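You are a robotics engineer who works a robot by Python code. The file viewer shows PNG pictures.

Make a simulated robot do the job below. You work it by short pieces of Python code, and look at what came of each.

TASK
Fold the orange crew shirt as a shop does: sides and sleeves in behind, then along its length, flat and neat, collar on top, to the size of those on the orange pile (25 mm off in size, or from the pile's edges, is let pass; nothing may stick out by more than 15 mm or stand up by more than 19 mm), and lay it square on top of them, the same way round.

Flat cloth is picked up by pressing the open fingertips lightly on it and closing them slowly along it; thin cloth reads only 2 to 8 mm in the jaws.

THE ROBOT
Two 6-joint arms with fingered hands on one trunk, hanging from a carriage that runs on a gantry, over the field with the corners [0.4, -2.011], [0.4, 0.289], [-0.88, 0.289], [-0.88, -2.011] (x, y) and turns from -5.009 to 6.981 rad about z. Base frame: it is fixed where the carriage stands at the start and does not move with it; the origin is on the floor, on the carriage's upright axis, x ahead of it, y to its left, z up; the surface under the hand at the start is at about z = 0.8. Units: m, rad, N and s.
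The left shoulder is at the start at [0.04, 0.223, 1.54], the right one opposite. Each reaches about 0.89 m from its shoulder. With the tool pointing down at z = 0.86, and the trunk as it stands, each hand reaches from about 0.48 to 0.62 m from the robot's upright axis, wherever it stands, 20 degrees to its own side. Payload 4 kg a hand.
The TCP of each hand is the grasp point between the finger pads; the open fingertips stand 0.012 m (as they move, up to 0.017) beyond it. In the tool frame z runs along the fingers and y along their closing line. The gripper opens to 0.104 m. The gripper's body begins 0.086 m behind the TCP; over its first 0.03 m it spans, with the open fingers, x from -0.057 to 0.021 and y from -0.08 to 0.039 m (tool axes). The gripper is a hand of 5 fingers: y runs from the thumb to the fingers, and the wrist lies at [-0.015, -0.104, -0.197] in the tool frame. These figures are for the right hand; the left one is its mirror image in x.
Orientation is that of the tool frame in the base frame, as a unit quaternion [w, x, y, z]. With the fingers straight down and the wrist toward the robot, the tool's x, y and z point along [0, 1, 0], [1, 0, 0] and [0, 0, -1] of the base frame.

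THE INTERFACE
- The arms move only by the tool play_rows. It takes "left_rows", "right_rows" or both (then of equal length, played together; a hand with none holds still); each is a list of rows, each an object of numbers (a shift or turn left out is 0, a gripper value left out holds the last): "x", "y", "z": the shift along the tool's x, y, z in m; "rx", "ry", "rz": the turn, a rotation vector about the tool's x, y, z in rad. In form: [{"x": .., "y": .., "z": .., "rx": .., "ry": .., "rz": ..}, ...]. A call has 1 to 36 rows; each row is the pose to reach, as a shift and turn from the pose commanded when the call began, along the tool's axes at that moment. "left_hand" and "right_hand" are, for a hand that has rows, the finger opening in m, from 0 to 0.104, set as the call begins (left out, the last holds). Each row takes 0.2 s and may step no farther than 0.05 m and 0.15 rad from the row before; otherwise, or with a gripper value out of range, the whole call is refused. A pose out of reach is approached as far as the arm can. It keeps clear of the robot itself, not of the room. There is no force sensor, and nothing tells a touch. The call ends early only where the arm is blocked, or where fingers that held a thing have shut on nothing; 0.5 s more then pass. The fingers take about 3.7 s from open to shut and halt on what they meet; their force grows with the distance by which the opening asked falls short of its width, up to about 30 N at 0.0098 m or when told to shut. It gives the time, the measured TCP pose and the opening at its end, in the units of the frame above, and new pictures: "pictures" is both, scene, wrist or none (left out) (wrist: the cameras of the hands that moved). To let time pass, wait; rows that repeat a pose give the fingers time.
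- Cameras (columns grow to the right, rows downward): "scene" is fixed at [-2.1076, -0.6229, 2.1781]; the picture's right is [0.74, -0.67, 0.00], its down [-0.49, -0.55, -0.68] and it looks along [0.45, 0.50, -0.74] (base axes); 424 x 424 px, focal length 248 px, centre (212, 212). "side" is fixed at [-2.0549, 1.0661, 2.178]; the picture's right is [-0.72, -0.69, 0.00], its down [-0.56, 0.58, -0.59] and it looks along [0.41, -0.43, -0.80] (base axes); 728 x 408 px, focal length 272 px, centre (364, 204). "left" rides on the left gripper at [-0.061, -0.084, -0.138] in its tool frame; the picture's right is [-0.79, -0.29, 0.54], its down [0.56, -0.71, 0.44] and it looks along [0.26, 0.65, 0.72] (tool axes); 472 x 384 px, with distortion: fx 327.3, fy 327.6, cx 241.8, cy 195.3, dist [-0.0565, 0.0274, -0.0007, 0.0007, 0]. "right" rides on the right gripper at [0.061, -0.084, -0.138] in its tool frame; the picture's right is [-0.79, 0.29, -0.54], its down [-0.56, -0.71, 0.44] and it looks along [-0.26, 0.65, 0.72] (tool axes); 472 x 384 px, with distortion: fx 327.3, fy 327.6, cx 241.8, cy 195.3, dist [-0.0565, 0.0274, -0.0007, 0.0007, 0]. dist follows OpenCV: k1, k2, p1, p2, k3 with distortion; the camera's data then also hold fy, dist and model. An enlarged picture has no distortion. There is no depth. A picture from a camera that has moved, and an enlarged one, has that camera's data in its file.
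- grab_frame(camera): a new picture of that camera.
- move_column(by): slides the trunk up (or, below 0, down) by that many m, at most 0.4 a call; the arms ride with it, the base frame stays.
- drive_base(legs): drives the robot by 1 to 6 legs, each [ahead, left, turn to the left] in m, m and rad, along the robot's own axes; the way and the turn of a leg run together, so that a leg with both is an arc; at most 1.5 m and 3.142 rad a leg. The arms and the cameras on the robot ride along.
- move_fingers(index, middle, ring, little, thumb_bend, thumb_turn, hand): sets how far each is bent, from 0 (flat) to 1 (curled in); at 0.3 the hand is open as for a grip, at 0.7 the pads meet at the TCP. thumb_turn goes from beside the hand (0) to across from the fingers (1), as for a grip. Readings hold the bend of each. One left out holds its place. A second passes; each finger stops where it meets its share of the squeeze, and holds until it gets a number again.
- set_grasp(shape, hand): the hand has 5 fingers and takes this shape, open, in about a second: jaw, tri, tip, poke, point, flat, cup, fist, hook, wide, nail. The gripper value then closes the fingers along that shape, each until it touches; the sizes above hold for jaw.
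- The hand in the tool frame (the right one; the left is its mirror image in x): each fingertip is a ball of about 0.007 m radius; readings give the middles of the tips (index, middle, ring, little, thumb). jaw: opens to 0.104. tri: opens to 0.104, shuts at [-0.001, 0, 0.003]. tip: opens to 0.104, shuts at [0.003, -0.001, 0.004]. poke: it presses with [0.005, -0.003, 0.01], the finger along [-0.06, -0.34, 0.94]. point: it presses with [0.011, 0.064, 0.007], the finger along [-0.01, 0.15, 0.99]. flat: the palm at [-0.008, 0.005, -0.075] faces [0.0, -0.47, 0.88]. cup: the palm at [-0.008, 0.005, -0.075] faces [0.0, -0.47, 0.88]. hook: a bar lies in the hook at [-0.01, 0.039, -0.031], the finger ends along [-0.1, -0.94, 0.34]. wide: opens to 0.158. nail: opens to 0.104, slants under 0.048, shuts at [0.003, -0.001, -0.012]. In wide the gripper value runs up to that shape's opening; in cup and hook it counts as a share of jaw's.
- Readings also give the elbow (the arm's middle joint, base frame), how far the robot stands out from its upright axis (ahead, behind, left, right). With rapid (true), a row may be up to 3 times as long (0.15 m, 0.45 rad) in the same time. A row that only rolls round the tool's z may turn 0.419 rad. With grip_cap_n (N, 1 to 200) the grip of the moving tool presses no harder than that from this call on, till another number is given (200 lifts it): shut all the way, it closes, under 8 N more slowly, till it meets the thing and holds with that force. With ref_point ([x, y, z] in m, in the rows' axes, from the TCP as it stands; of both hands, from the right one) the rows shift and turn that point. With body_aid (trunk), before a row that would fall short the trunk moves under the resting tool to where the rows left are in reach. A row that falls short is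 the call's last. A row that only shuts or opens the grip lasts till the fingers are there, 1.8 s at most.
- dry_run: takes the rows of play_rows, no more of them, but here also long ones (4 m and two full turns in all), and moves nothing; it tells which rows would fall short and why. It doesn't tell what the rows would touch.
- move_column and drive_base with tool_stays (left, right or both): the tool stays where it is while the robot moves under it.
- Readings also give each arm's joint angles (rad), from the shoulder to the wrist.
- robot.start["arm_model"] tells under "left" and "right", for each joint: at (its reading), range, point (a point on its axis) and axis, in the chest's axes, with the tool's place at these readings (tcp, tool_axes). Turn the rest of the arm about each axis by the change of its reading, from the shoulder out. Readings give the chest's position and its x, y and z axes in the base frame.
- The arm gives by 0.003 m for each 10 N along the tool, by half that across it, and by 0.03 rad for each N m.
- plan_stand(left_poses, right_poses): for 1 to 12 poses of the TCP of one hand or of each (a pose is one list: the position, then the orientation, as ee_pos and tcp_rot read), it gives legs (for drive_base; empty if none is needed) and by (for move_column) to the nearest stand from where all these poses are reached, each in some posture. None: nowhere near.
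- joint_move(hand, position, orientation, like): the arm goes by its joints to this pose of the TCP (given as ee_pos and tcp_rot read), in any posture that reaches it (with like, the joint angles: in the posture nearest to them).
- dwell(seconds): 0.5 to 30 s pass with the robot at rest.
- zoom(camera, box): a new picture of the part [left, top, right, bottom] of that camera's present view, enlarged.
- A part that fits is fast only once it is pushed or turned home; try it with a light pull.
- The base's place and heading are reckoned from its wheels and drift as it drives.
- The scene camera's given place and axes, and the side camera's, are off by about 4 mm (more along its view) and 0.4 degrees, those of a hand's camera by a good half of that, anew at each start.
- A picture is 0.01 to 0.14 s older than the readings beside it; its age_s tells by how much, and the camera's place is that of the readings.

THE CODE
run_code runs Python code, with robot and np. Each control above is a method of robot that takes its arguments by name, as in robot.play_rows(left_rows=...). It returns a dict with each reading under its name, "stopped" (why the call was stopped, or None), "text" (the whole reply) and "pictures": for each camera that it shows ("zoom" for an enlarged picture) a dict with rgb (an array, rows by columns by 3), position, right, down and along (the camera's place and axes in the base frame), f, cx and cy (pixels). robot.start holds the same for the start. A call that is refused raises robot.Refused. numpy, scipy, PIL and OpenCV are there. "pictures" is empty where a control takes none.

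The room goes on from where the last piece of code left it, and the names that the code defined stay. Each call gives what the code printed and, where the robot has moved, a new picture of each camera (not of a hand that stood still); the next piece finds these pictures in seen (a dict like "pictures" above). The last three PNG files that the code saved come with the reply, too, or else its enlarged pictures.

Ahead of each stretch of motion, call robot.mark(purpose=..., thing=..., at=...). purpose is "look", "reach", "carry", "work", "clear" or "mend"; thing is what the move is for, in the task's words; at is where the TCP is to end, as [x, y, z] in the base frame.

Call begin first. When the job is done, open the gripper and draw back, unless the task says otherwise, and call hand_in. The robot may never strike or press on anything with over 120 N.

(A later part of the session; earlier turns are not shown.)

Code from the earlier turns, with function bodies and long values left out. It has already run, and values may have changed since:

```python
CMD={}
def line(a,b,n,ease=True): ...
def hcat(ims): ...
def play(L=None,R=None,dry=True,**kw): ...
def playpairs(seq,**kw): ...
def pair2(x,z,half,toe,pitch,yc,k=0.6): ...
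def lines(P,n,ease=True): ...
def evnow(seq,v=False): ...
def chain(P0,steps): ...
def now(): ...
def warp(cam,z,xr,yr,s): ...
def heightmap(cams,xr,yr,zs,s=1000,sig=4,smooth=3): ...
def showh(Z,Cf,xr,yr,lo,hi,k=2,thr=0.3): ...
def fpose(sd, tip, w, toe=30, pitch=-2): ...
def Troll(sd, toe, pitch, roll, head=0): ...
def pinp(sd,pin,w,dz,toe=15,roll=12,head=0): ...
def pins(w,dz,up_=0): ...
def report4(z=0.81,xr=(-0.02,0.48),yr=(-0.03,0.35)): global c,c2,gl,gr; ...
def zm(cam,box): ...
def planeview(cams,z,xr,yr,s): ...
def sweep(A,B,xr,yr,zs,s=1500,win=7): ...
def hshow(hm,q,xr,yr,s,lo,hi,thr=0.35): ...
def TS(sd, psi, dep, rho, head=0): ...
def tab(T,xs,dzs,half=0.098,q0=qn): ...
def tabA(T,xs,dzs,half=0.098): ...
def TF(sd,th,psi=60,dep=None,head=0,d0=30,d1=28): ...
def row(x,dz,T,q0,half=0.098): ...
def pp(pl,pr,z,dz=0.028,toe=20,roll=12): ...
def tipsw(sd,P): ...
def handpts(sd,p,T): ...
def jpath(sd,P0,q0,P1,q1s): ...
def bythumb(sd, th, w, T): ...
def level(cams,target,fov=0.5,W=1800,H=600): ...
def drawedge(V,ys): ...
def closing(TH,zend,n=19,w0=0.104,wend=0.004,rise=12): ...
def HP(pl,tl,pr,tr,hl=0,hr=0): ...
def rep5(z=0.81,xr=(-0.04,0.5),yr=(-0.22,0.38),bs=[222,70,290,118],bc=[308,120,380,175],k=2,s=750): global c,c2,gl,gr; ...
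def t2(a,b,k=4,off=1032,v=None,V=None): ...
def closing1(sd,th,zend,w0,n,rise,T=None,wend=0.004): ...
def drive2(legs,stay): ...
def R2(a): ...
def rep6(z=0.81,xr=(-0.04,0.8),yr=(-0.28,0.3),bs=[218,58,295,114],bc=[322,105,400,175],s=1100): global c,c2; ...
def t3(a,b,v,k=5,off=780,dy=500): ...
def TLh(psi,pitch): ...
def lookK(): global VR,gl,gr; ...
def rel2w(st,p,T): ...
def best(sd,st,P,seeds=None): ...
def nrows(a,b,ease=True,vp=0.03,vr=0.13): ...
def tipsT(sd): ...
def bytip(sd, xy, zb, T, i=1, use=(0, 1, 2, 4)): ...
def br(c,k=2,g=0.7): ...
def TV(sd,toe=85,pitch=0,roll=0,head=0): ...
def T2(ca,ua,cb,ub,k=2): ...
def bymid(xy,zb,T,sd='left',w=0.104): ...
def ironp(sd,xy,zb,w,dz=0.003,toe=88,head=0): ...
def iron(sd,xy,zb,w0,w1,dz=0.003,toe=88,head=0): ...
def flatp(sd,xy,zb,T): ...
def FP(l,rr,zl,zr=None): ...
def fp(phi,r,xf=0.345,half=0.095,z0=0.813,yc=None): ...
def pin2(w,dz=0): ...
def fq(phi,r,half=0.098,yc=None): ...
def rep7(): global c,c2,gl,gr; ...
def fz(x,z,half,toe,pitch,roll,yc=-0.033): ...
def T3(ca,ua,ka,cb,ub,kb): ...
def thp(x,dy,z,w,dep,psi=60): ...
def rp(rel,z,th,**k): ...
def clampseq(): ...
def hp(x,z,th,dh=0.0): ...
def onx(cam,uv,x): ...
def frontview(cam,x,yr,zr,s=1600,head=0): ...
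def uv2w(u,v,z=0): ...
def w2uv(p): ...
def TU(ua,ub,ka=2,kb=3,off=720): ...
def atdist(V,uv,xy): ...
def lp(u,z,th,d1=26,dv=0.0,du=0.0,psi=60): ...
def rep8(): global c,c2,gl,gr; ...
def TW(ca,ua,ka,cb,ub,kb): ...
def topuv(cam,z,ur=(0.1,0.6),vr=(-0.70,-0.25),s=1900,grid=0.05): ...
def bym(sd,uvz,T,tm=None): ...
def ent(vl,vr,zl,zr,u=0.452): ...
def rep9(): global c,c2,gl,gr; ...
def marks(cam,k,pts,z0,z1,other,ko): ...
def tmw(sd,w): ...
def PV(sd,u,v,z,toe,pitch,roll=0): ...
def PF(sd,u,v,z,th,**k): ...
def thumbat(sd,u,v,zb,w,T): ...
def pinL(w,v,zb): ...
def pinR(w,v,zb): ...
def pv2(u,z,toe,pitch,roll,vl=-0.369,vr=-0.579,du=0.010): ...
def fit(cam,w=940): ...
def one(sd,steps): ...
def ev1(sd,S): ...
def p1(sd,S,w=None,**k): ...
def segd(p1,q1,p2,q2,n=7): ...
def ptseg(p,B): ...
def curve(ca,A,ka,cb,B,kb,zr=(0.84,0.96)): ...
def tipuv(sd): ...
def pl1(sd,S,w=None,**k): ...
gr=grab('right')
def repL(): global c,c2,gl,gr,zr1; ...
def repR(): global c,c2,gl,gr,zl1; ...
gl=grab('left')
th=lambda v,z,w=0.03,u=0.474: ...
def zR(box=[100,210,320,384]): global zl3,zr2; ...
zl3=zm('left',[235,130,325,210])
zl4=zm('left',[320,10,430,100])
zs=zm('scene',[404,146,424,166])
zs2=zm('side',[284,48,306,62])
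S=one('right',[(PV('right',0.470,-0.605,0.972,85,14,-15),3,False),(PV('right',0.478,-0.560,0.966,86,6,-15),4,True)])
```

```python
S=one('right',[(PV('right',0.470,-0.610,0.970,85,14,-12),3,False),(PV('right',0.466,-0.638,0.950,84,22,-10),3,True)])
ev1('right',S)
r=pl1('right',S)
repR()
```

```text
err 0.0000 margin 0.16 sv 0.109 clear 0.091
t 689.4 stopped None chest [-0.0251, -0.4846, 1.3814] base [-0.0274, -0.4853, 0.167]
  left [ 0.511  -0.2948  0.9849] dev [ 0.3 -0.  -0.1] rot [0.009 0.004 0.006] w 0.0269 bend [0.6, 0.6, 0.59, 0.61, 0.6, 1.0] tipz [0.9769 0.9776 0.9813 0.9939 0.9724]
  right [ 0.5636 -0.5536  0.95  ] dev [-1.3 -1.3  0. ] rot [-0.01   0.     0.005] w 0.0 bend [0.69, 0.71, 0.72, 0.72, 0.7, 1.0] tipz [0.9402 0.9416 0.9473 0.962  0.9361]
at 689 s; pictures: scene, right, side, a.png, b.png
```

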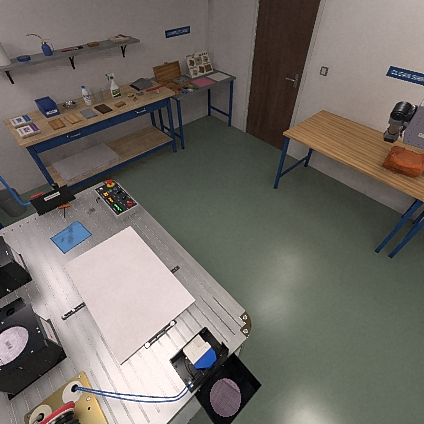

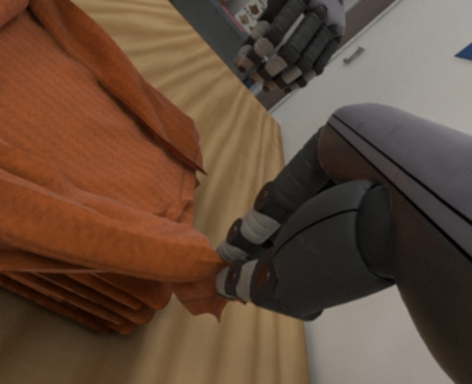

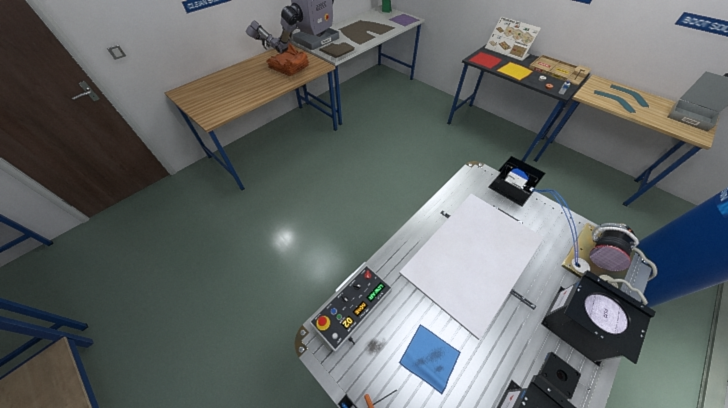

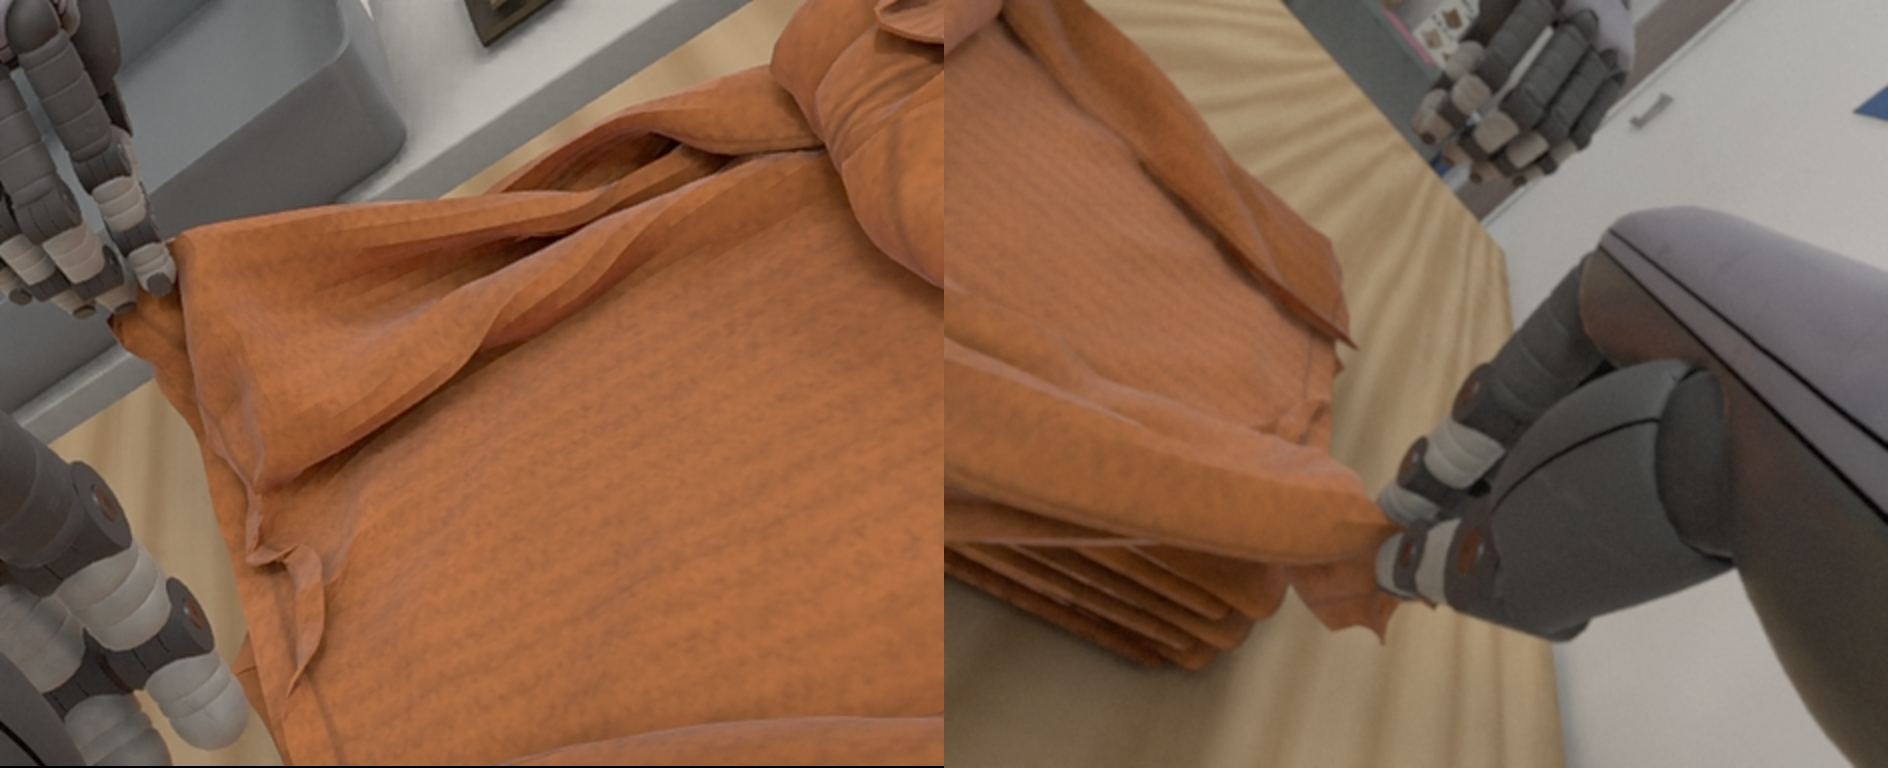

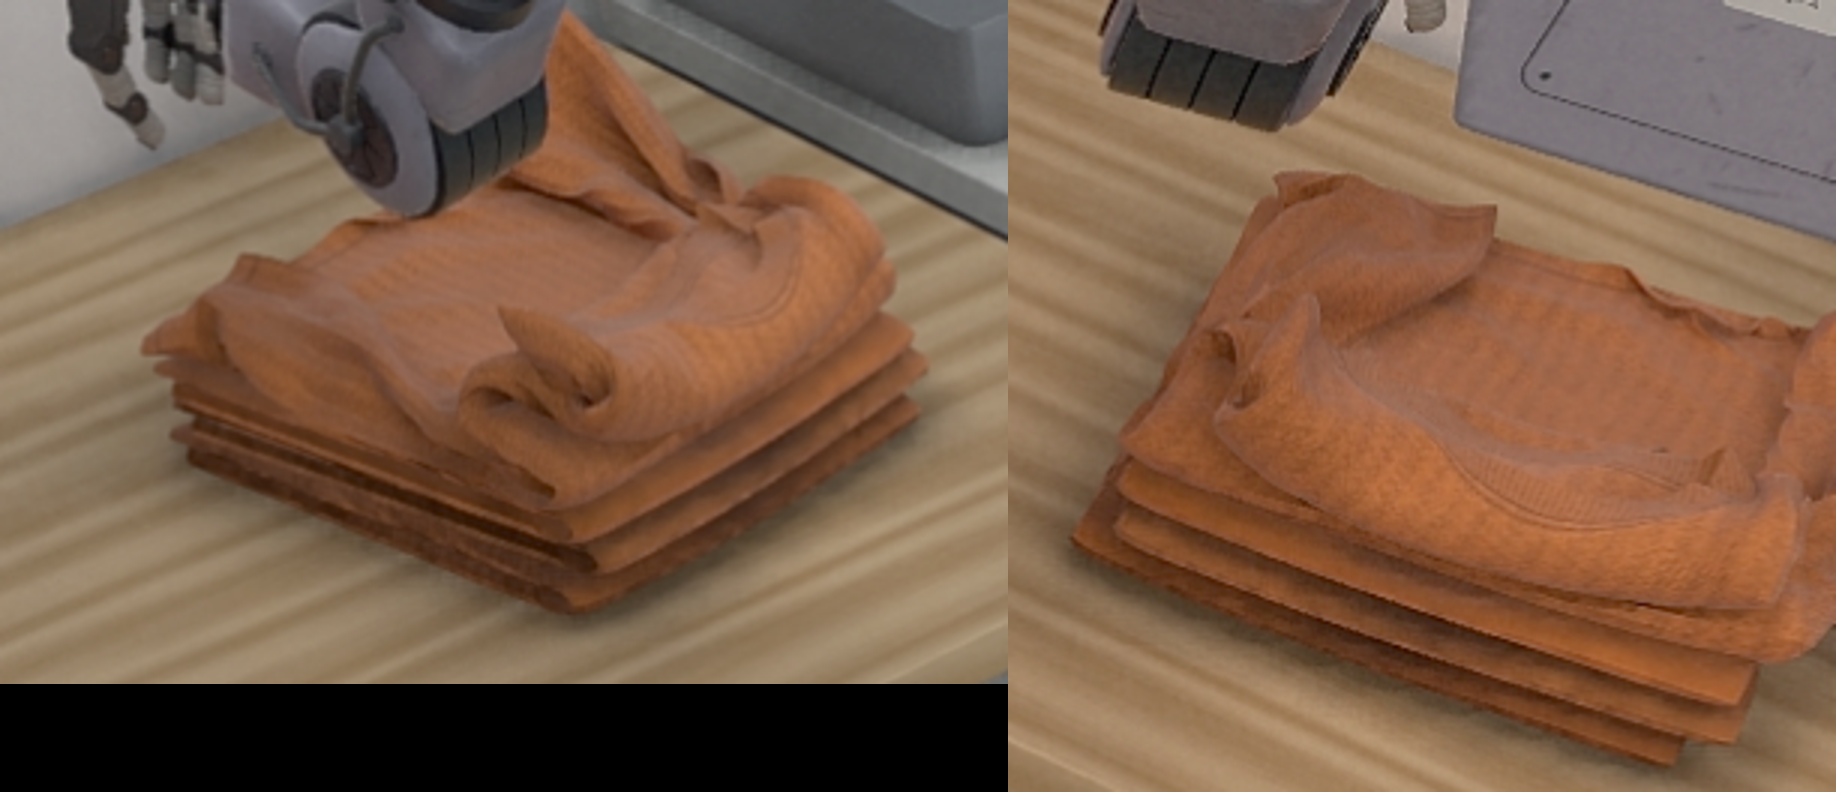

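```python
S=one('right',[(PV('right',0.464,-0.664,0.956,80,28,-12),4,True)])
ev1('right',S)
r=pl1('right',S)
repR()
```

```text
err 0.0000 margin 0.19 sv 0.106 clear 0.165
t 690.7 stopped None chest [-0.025, -0.4845, 1.3814] base [-0.0274, -0.4853, 0.167]
  left [ 0.5112 -0.2946  0.9851] dev [0.5 0.2 0.1] rot [0.009 0.004 0.006] w 0.0269 bend [0.6, 0.6, 0.59, 0.61, 0.6, 1.0] tipz [0.9771 0.9778 0.9815 0.9941 0.9726]
  right [ 0.5663 -0.5789  0.9566] dev [-0.9 -0.6  0.6] rot [-0.007  0.003  0.003] w 0.0 bend [0.69, 0.71, 0.72, 0.72, 0.7, 1.0] tipz [0.9473 0.9489 0.9545 0.9689 0.942 ]
at 691 s; pictures: scene, right, side, a.png, b.png
```

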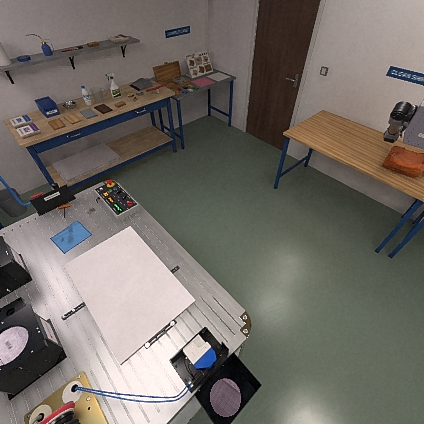

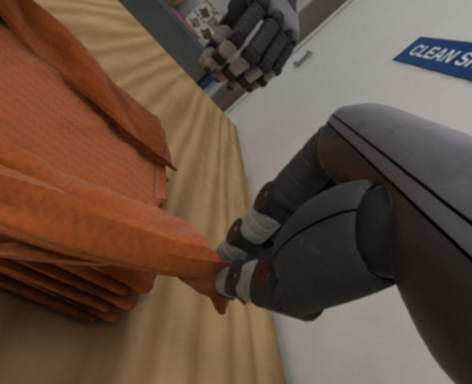

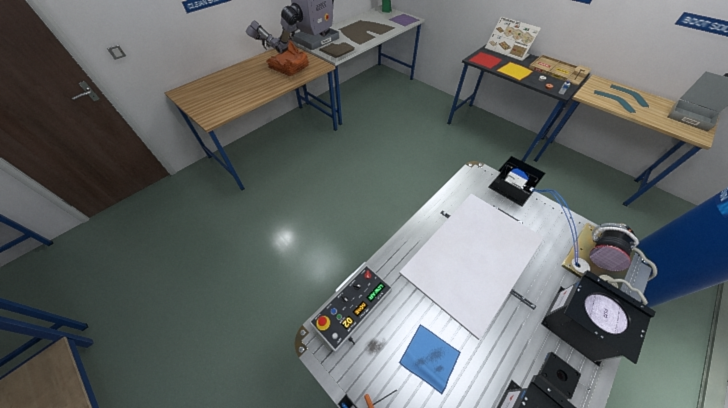

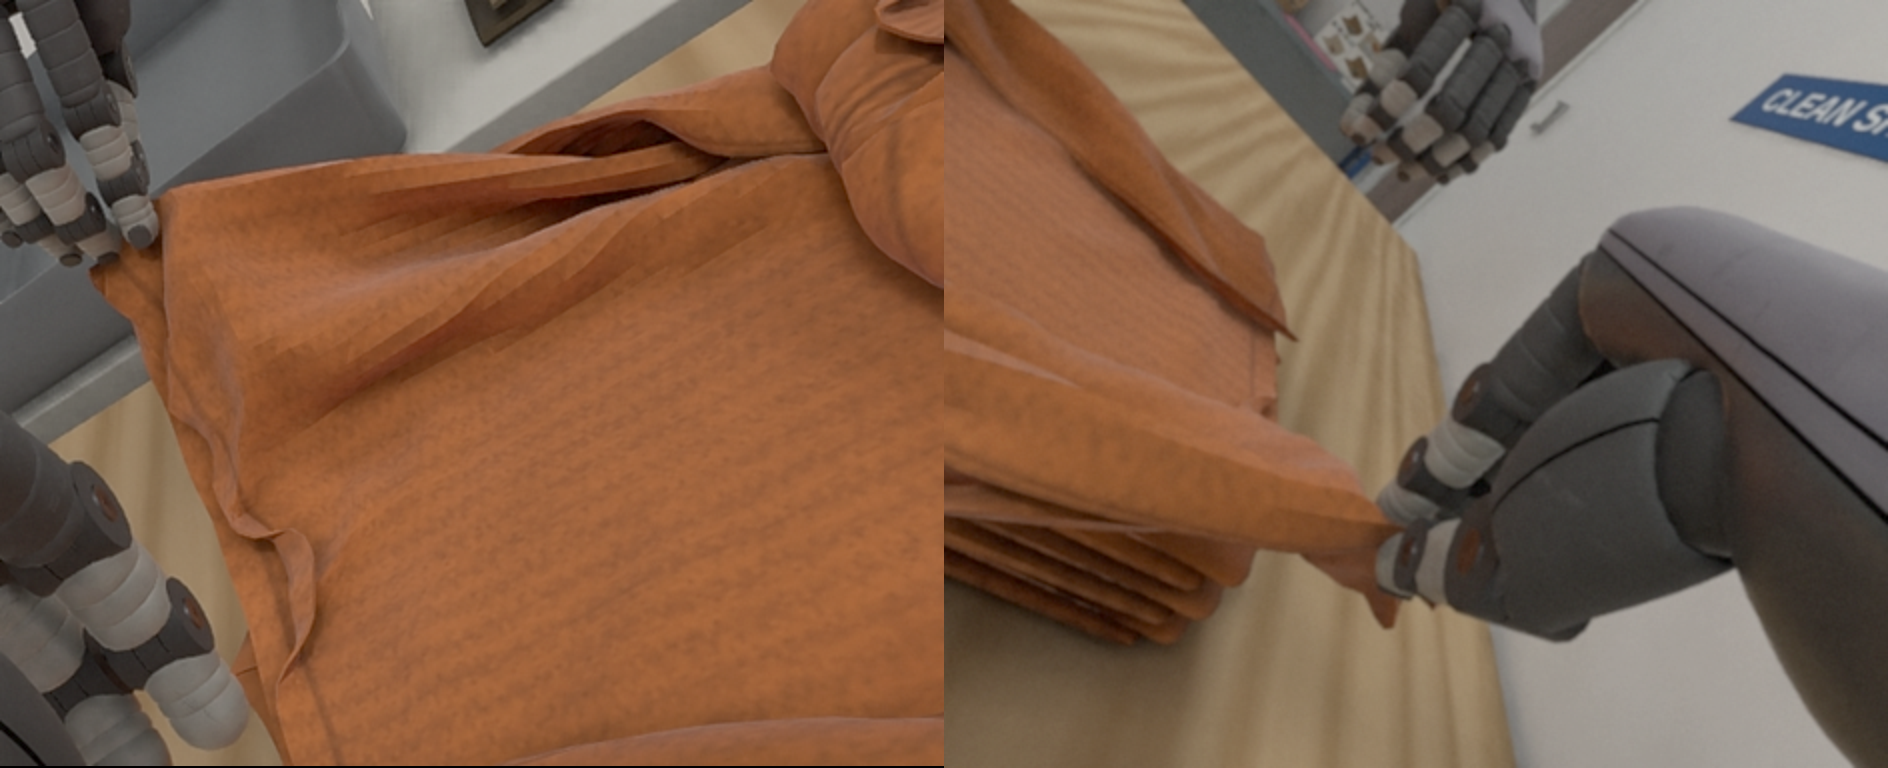

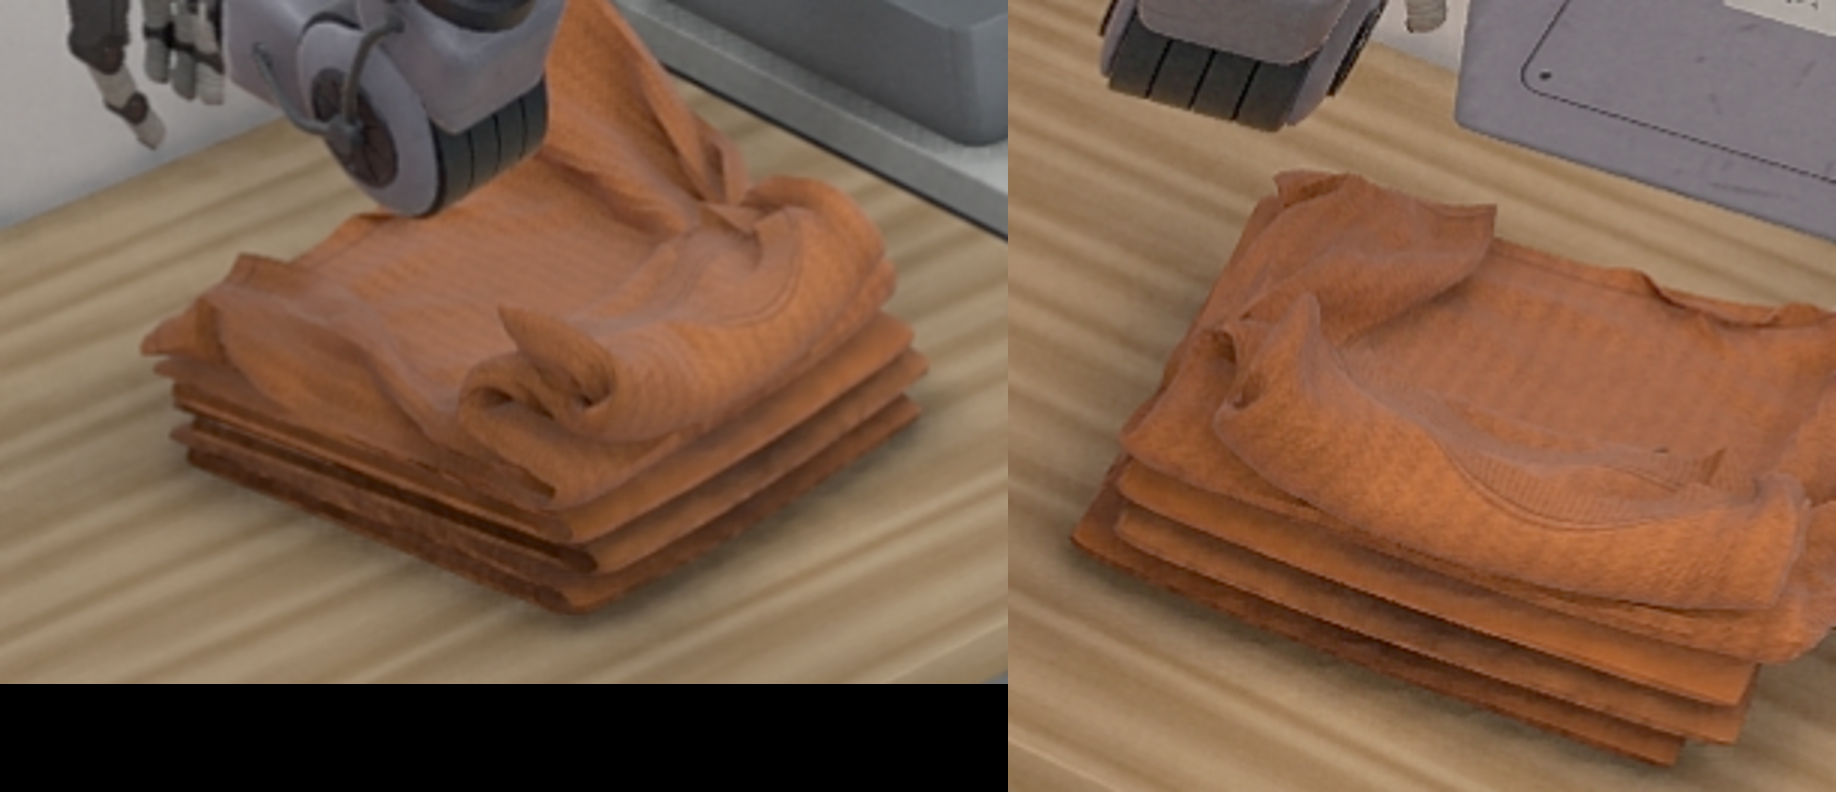

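```python
S=one('right',[(PV('right',0.462,-0.690,0.942,76,34,-10),4,True)])
ev1('right',S)
r=pl1('right',S)
repR()
```

```text
err 0.0000 margin 0.19 sv 0.092 clear 0.193
t 692.2 stopped None chest [-0.0251, -0.4845, 1.3814] base [-0.0274, -0.4853, 0.167]
  left [ 0.5111 -0.2946  0.985 ] dev [0.4 0.2 0. ] rot [0.009 0.004 0.006] w 0.0269 bend [0.6, 0.6, 0.59, 0.61, 0.6, 1.0] tipz [0.977  0.9777 0.9814 0.994  0.9725]
  right [ 0.5691 -0.6048  0.943 ] dev [-0.4 -0.5  1. ] rot [-0.006 -0.001  0.003] w 0.0 bend [0.69, 0.71, 0.72, 0.72, 0.7, 1.0] tipz [0.9345 0.9354 0.9401 0.9533 0.9277]
at 692 s; pictures: scene, right, side, a.png, b.png
```

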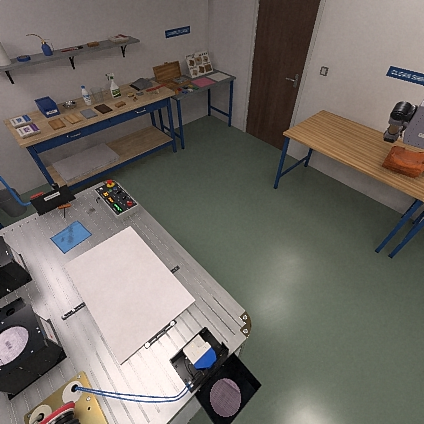

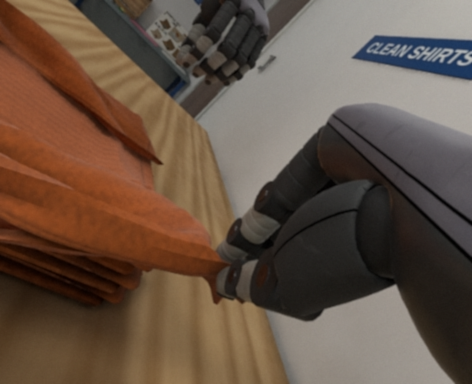

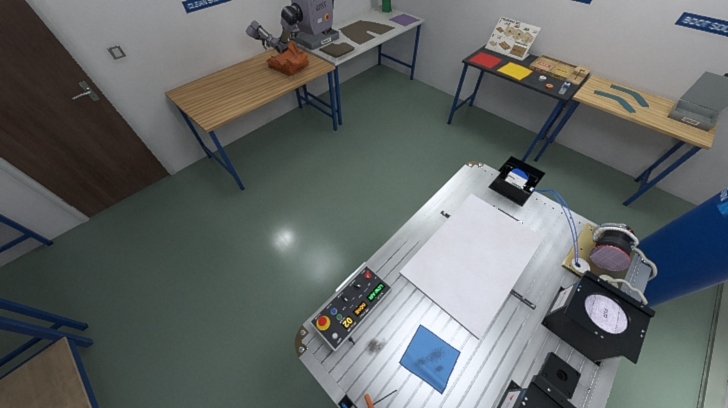

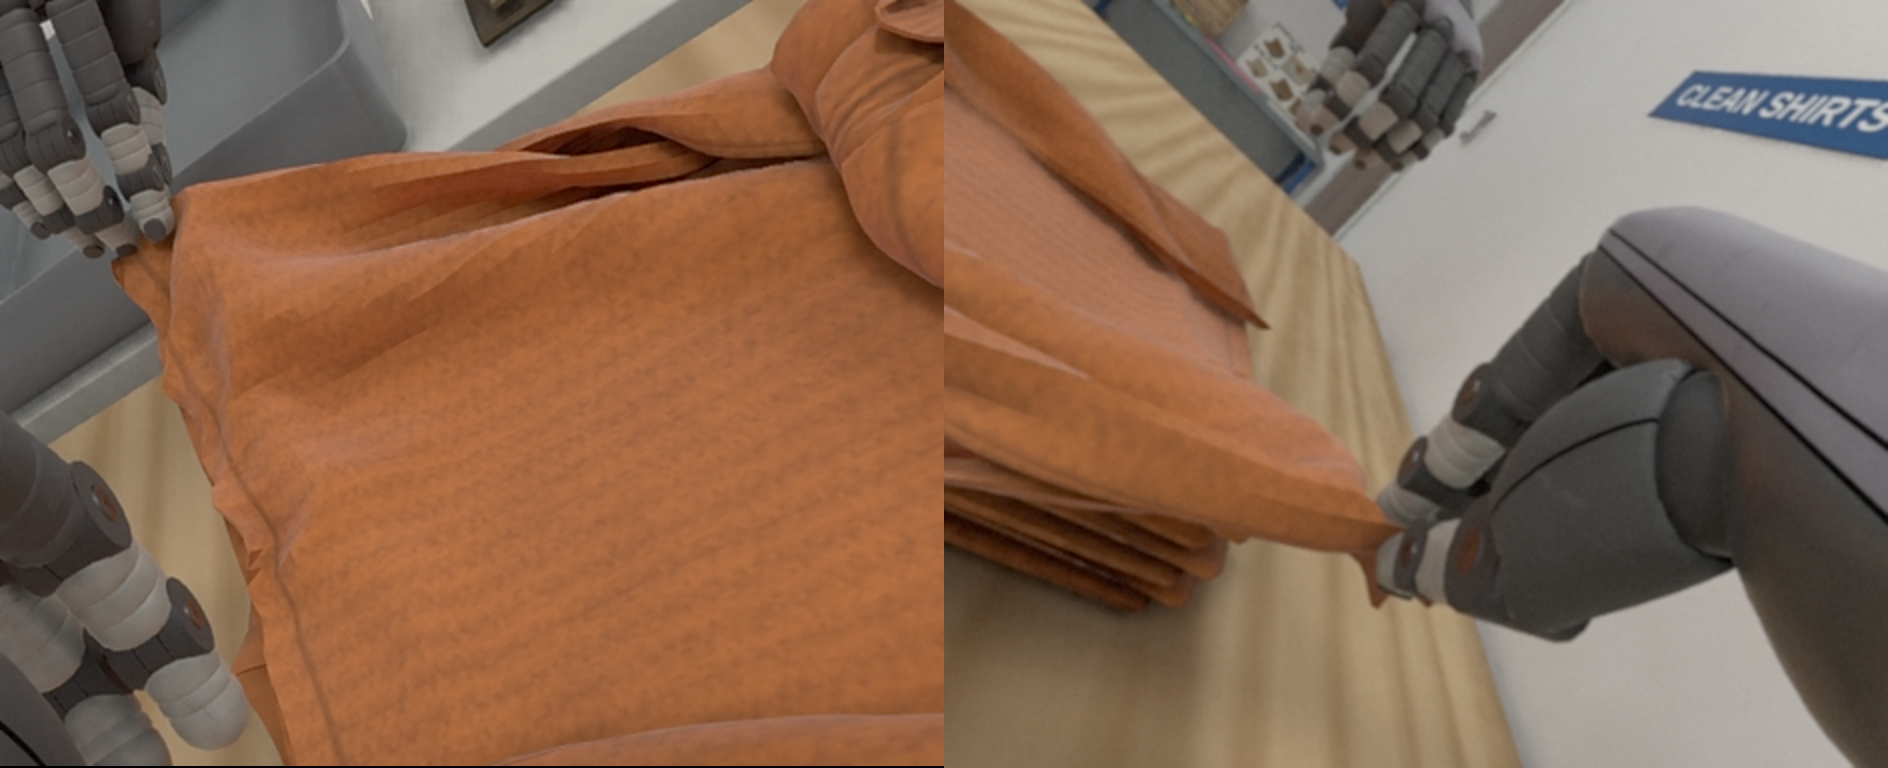

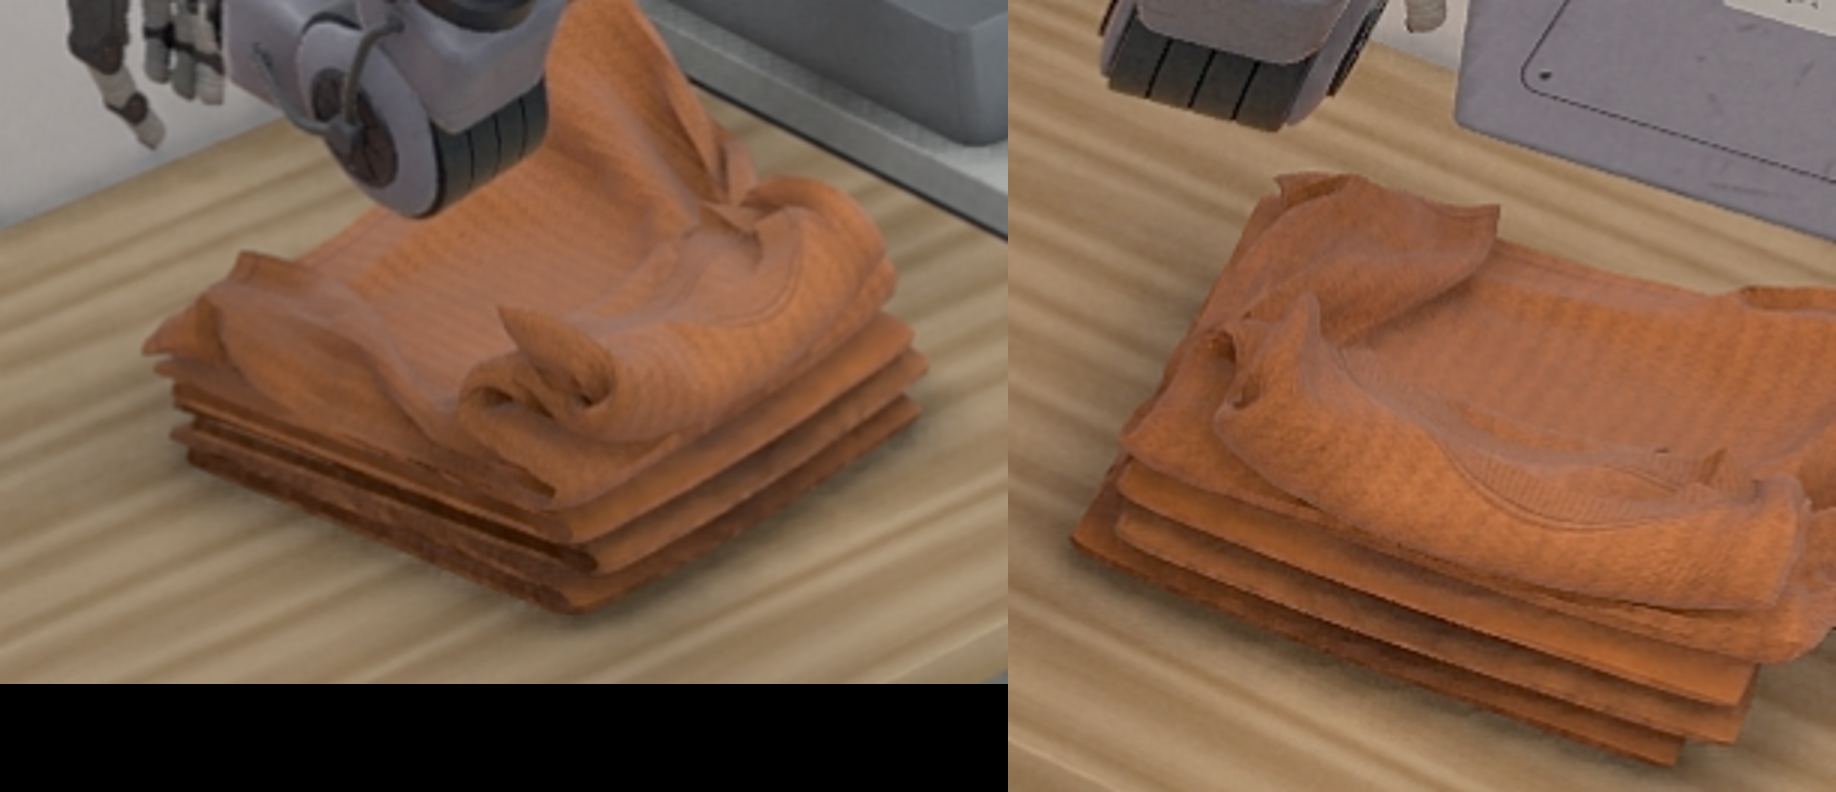

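```python
for toe,pit,ro in ((86,0,-10),(86,-10,-5),(86,-10,0),(86,-20,0),(95,-15,0),(78,-10,0),(95,-20,-10),(95,-20,8)):
    S=one('right',[(PV('right',0.470,-0.675,0.915,80,20,-6),4,False),(PV('right',0.478,-0.63,0.93,84,(20+pit)/2-3,ro),4,False),(PV('right',0.484,-0.575,0.927,toe,pit,ro),4,False),(PV('right',0.484,-0.535,0.905,toe,pit,ro),4,False),(PV('right',0.480,-0.515,0.885,toe,pit,ro),3,True)])
    print(toe,pit,ro,end=' ');ev1('right',S)
```

```text
86 0 -10 err 0.0000 margin 0.02 sv 0.091 clear 0.028
86 -10 -5 err 0.0000 margin -0.00 sv 0.084 clear 0.014
86 -10 0 err 0.0000 margin 0.04 sv 0.067 clear 0.016
86 -20 0 err 0.0000 margin 0.00 sv 0.056 clear 0.003
95 -15 0 err 0.0000 margin 0.04 sv 0.052 clear 0.007
78 -10 0 err 0.0000 margin 0.02 sv 0.077 clear 0.019
95 -20 -10 err 0.0000 margin -0.08 sv 0.086 clear -0.001
95 -20 8 err 0.0149 margin 0.08 sv 0.000 clear 0.007
at 692 s; pictures: none, as the robot has not moved
```

```python
toe,pit,ro=88,-12,1
S=one('right',[(PV('right',0.470,-0.678,0.915,80,20,-5),4,False),(PV('right',0.478,-0.63,0.928,85,2,0),4,False),(PV('right',0.484,-0.575,0.926,toe,pit,ro),4,False),(PV('right',0.484,-0.538,0.905,toe,pit,ro),4,True)])
SLl=line(CMD['left'],PV('left',0.455,-0.335,0.985,85,9,-2),len(S),True)
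evnow(list(zip(SLl,S)))
r=play(L=SLl,R=S)
repR()
hcat([topuv(gl,0.872,ur=(0.2,0.56),vr=(-0.68,-0.28),s=2300),topuv(gr,0.872,ur=(0.2,0.56),vr=(-0.68,-0.28),s=2300)]).save('c.png')
```

```text
err 0.0000 margin 0.08 sv 0.070 clear 0.073
t 696.1 stopped None chest [-0.0251, -0.4847, 1.3813] base [-0.0274, -0.4853, 0.165]
  left [ 0.5048 -0.2556  0.9852] dev [ 0.7 -0.3  0.2] rot [0.009 0.004 0.006] w 0.0269 bend [0.6, 0.6, 0.59, 0.61, 0.6, 1.0] tipz [0.9772 0.9779 0.9816 0.9942 0.9727]
  right [ 0.5642 -0.4518  0.904 ] dev [-2.  -1.1 -1. ] rot [-0.002  0.003  0.007] w 0.0 bend [0.69, 0.71, 0.72, 0.72, 0.7, 1.0] tipz [0.8929 0.8921 0.8961 0.9085 0.895 ]
at 696 s; pictures: scene, right, left, side, a.png, b.png, c.png
```

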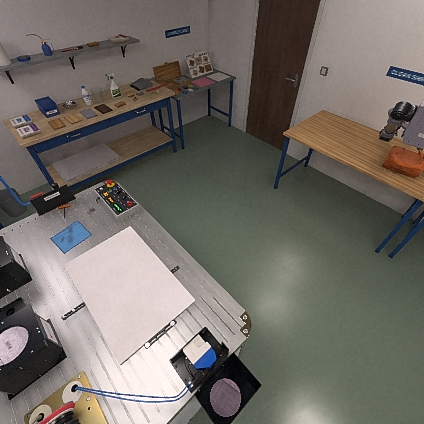

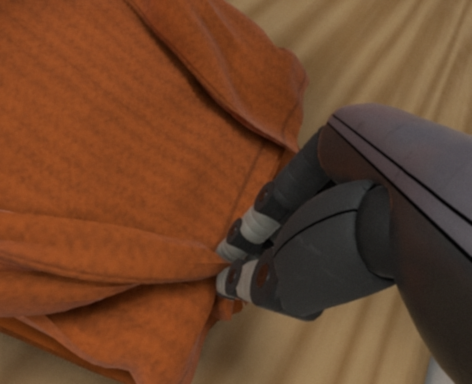

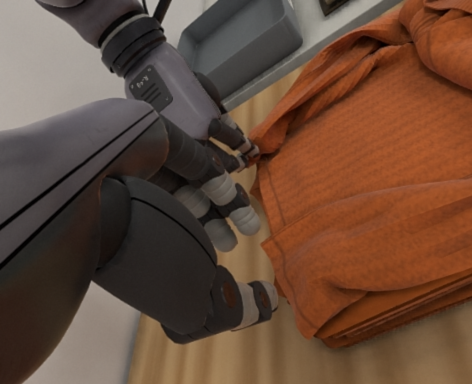

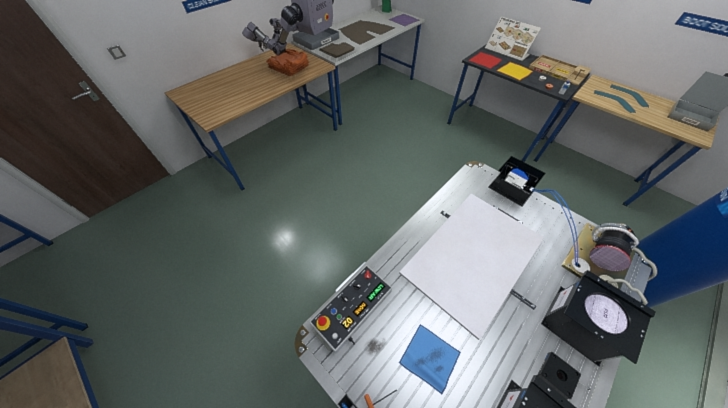

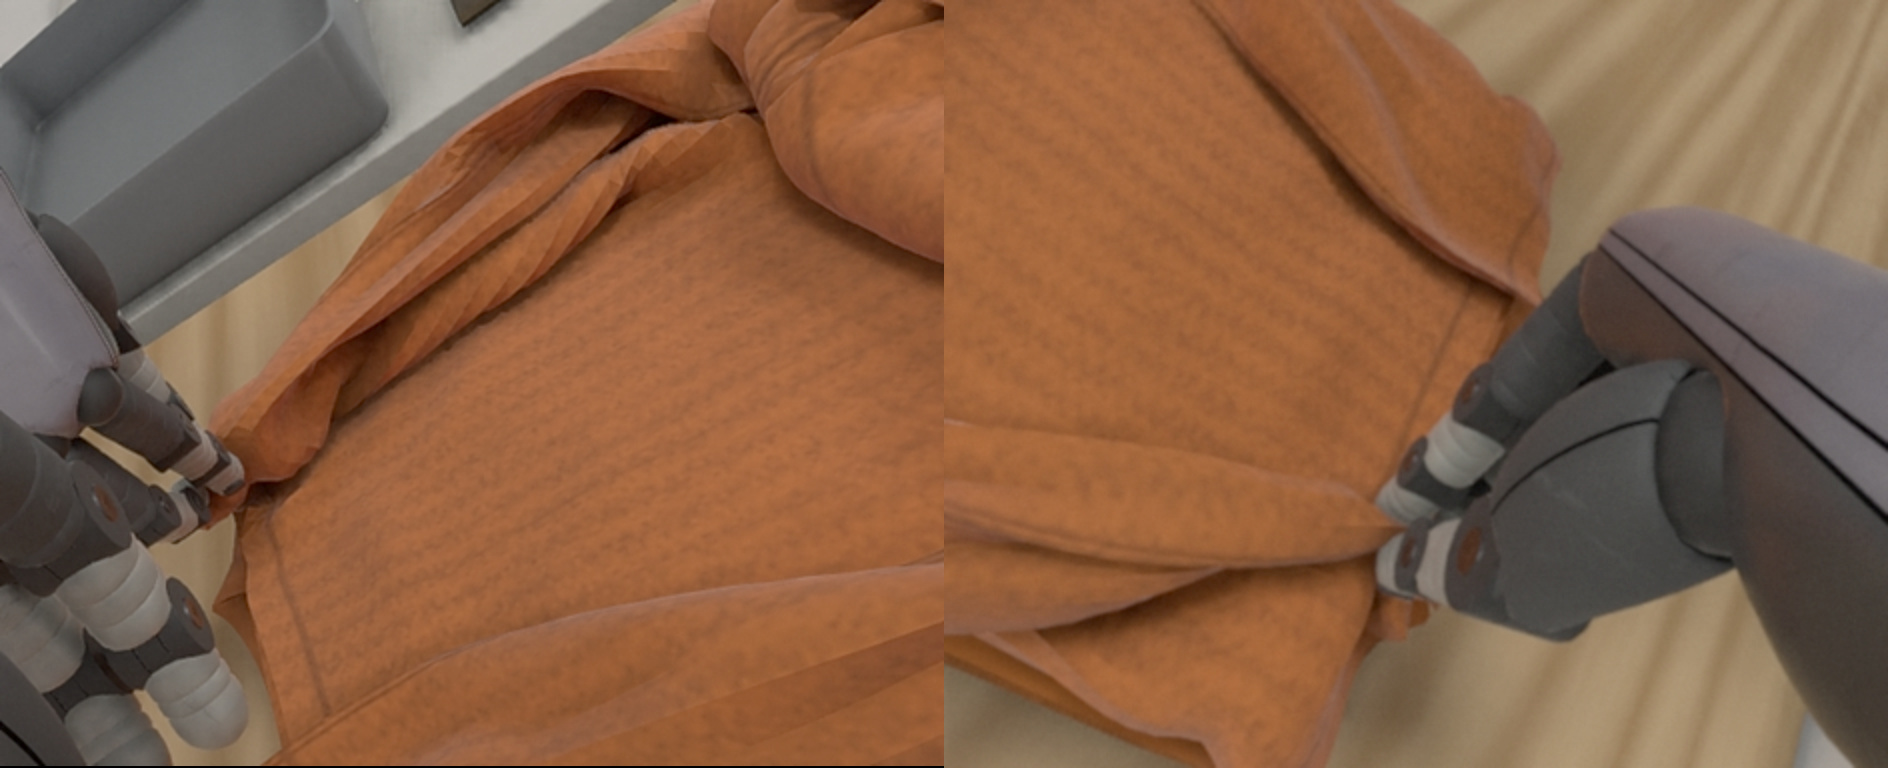

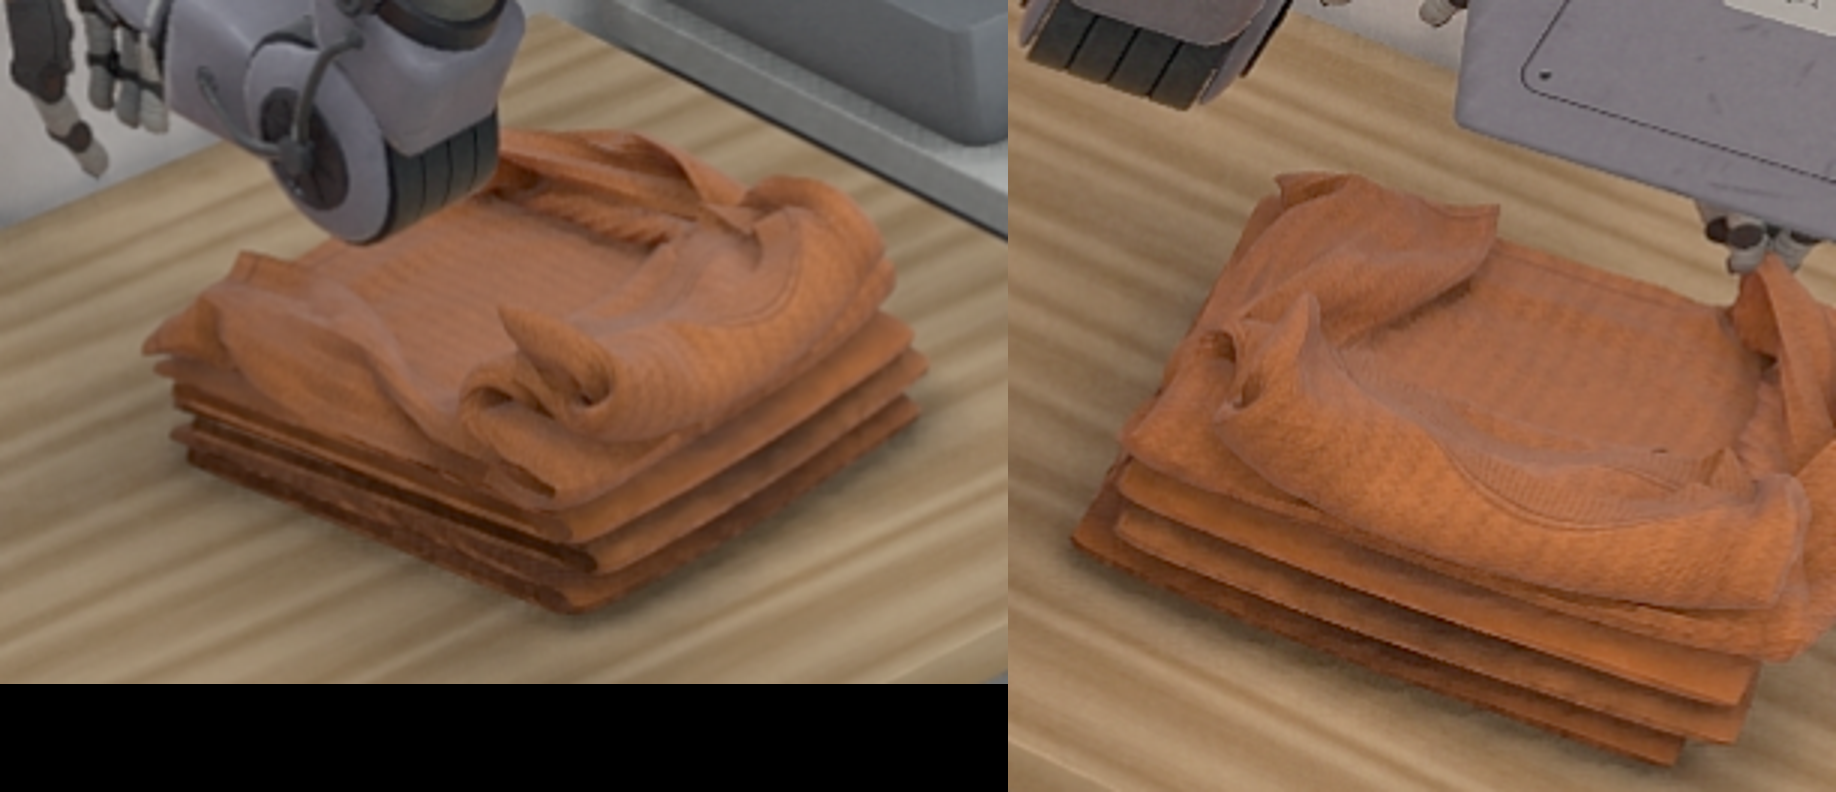

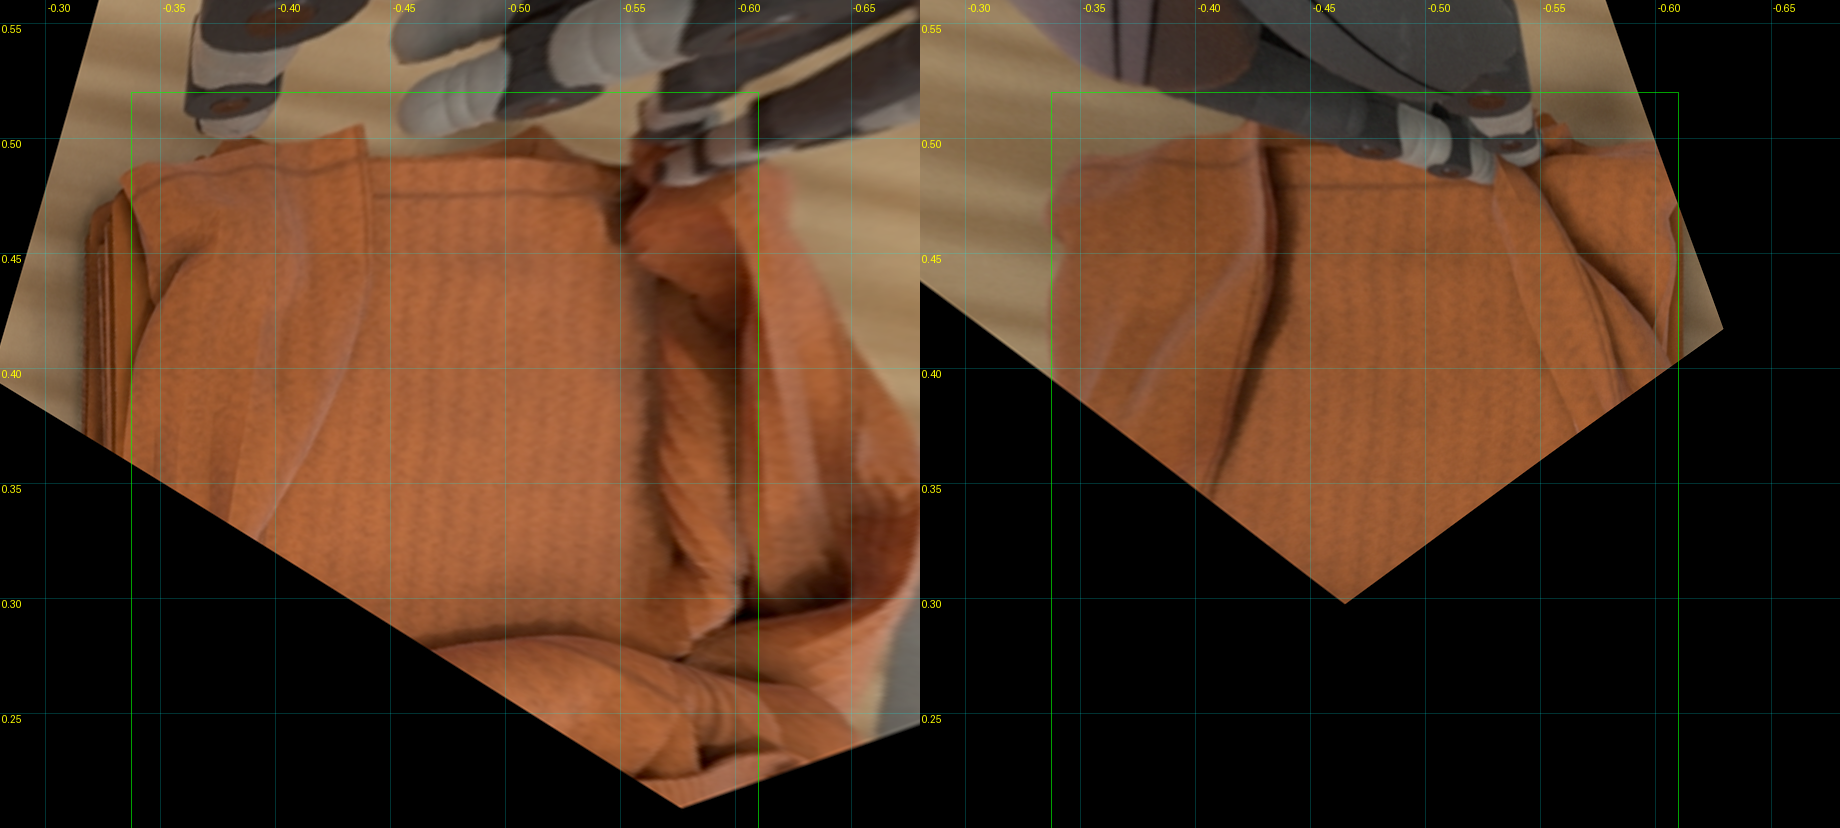

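```python
S=one('right',[(PV('right',0.484,-0.51,0.912,88,-11,1),2,False),(PV('right',0.478,-0.478,0.905,88,-9,1),3,True)])
ev1('right',S)
r=pl1('right',S)
repR()
hcat([topuv(gl,0.872,ur=(0.2,0.56),vr=(-0.68,-0.28),s=2300),topuv(gr,0.872,ur=(0.2,0.56),vr=(-0.68,-0.28),s=2300)]).save('c.png')
```

```text
err 0.0001 margin 0.00 sv 0.064 clear 0.017
t 697.7 stopped None chest [-0.0251, -0.4847, 1.3813] base [-0.0274, -0.4853, 0.165]
  left [ 0.5048 -0.2556  0.9852] dev [ 0.7 -0.3  0.2] rot [0.009 0.004 0.006] w 0.0269 bend [0.6, 0.6, 0.59, 0.61, 0.6, 1.0] tipz [0.9772 0.9779 0.9816 0.9942 0.9727]
  right [ 0.5489 -0.3936  0.9045] dev [-1.4 -1.  -0.5] rot [-0.009  0.005  0.009] w 0.0 bend [0.69, 0.71, 0.72, 0.72, 0.7, 1.0] tipz [0.8935 0.8927 0.8966 0.909  0.895 ]
at 698 s; pictures: scene, right, side, a.png, b.png, c.png
```

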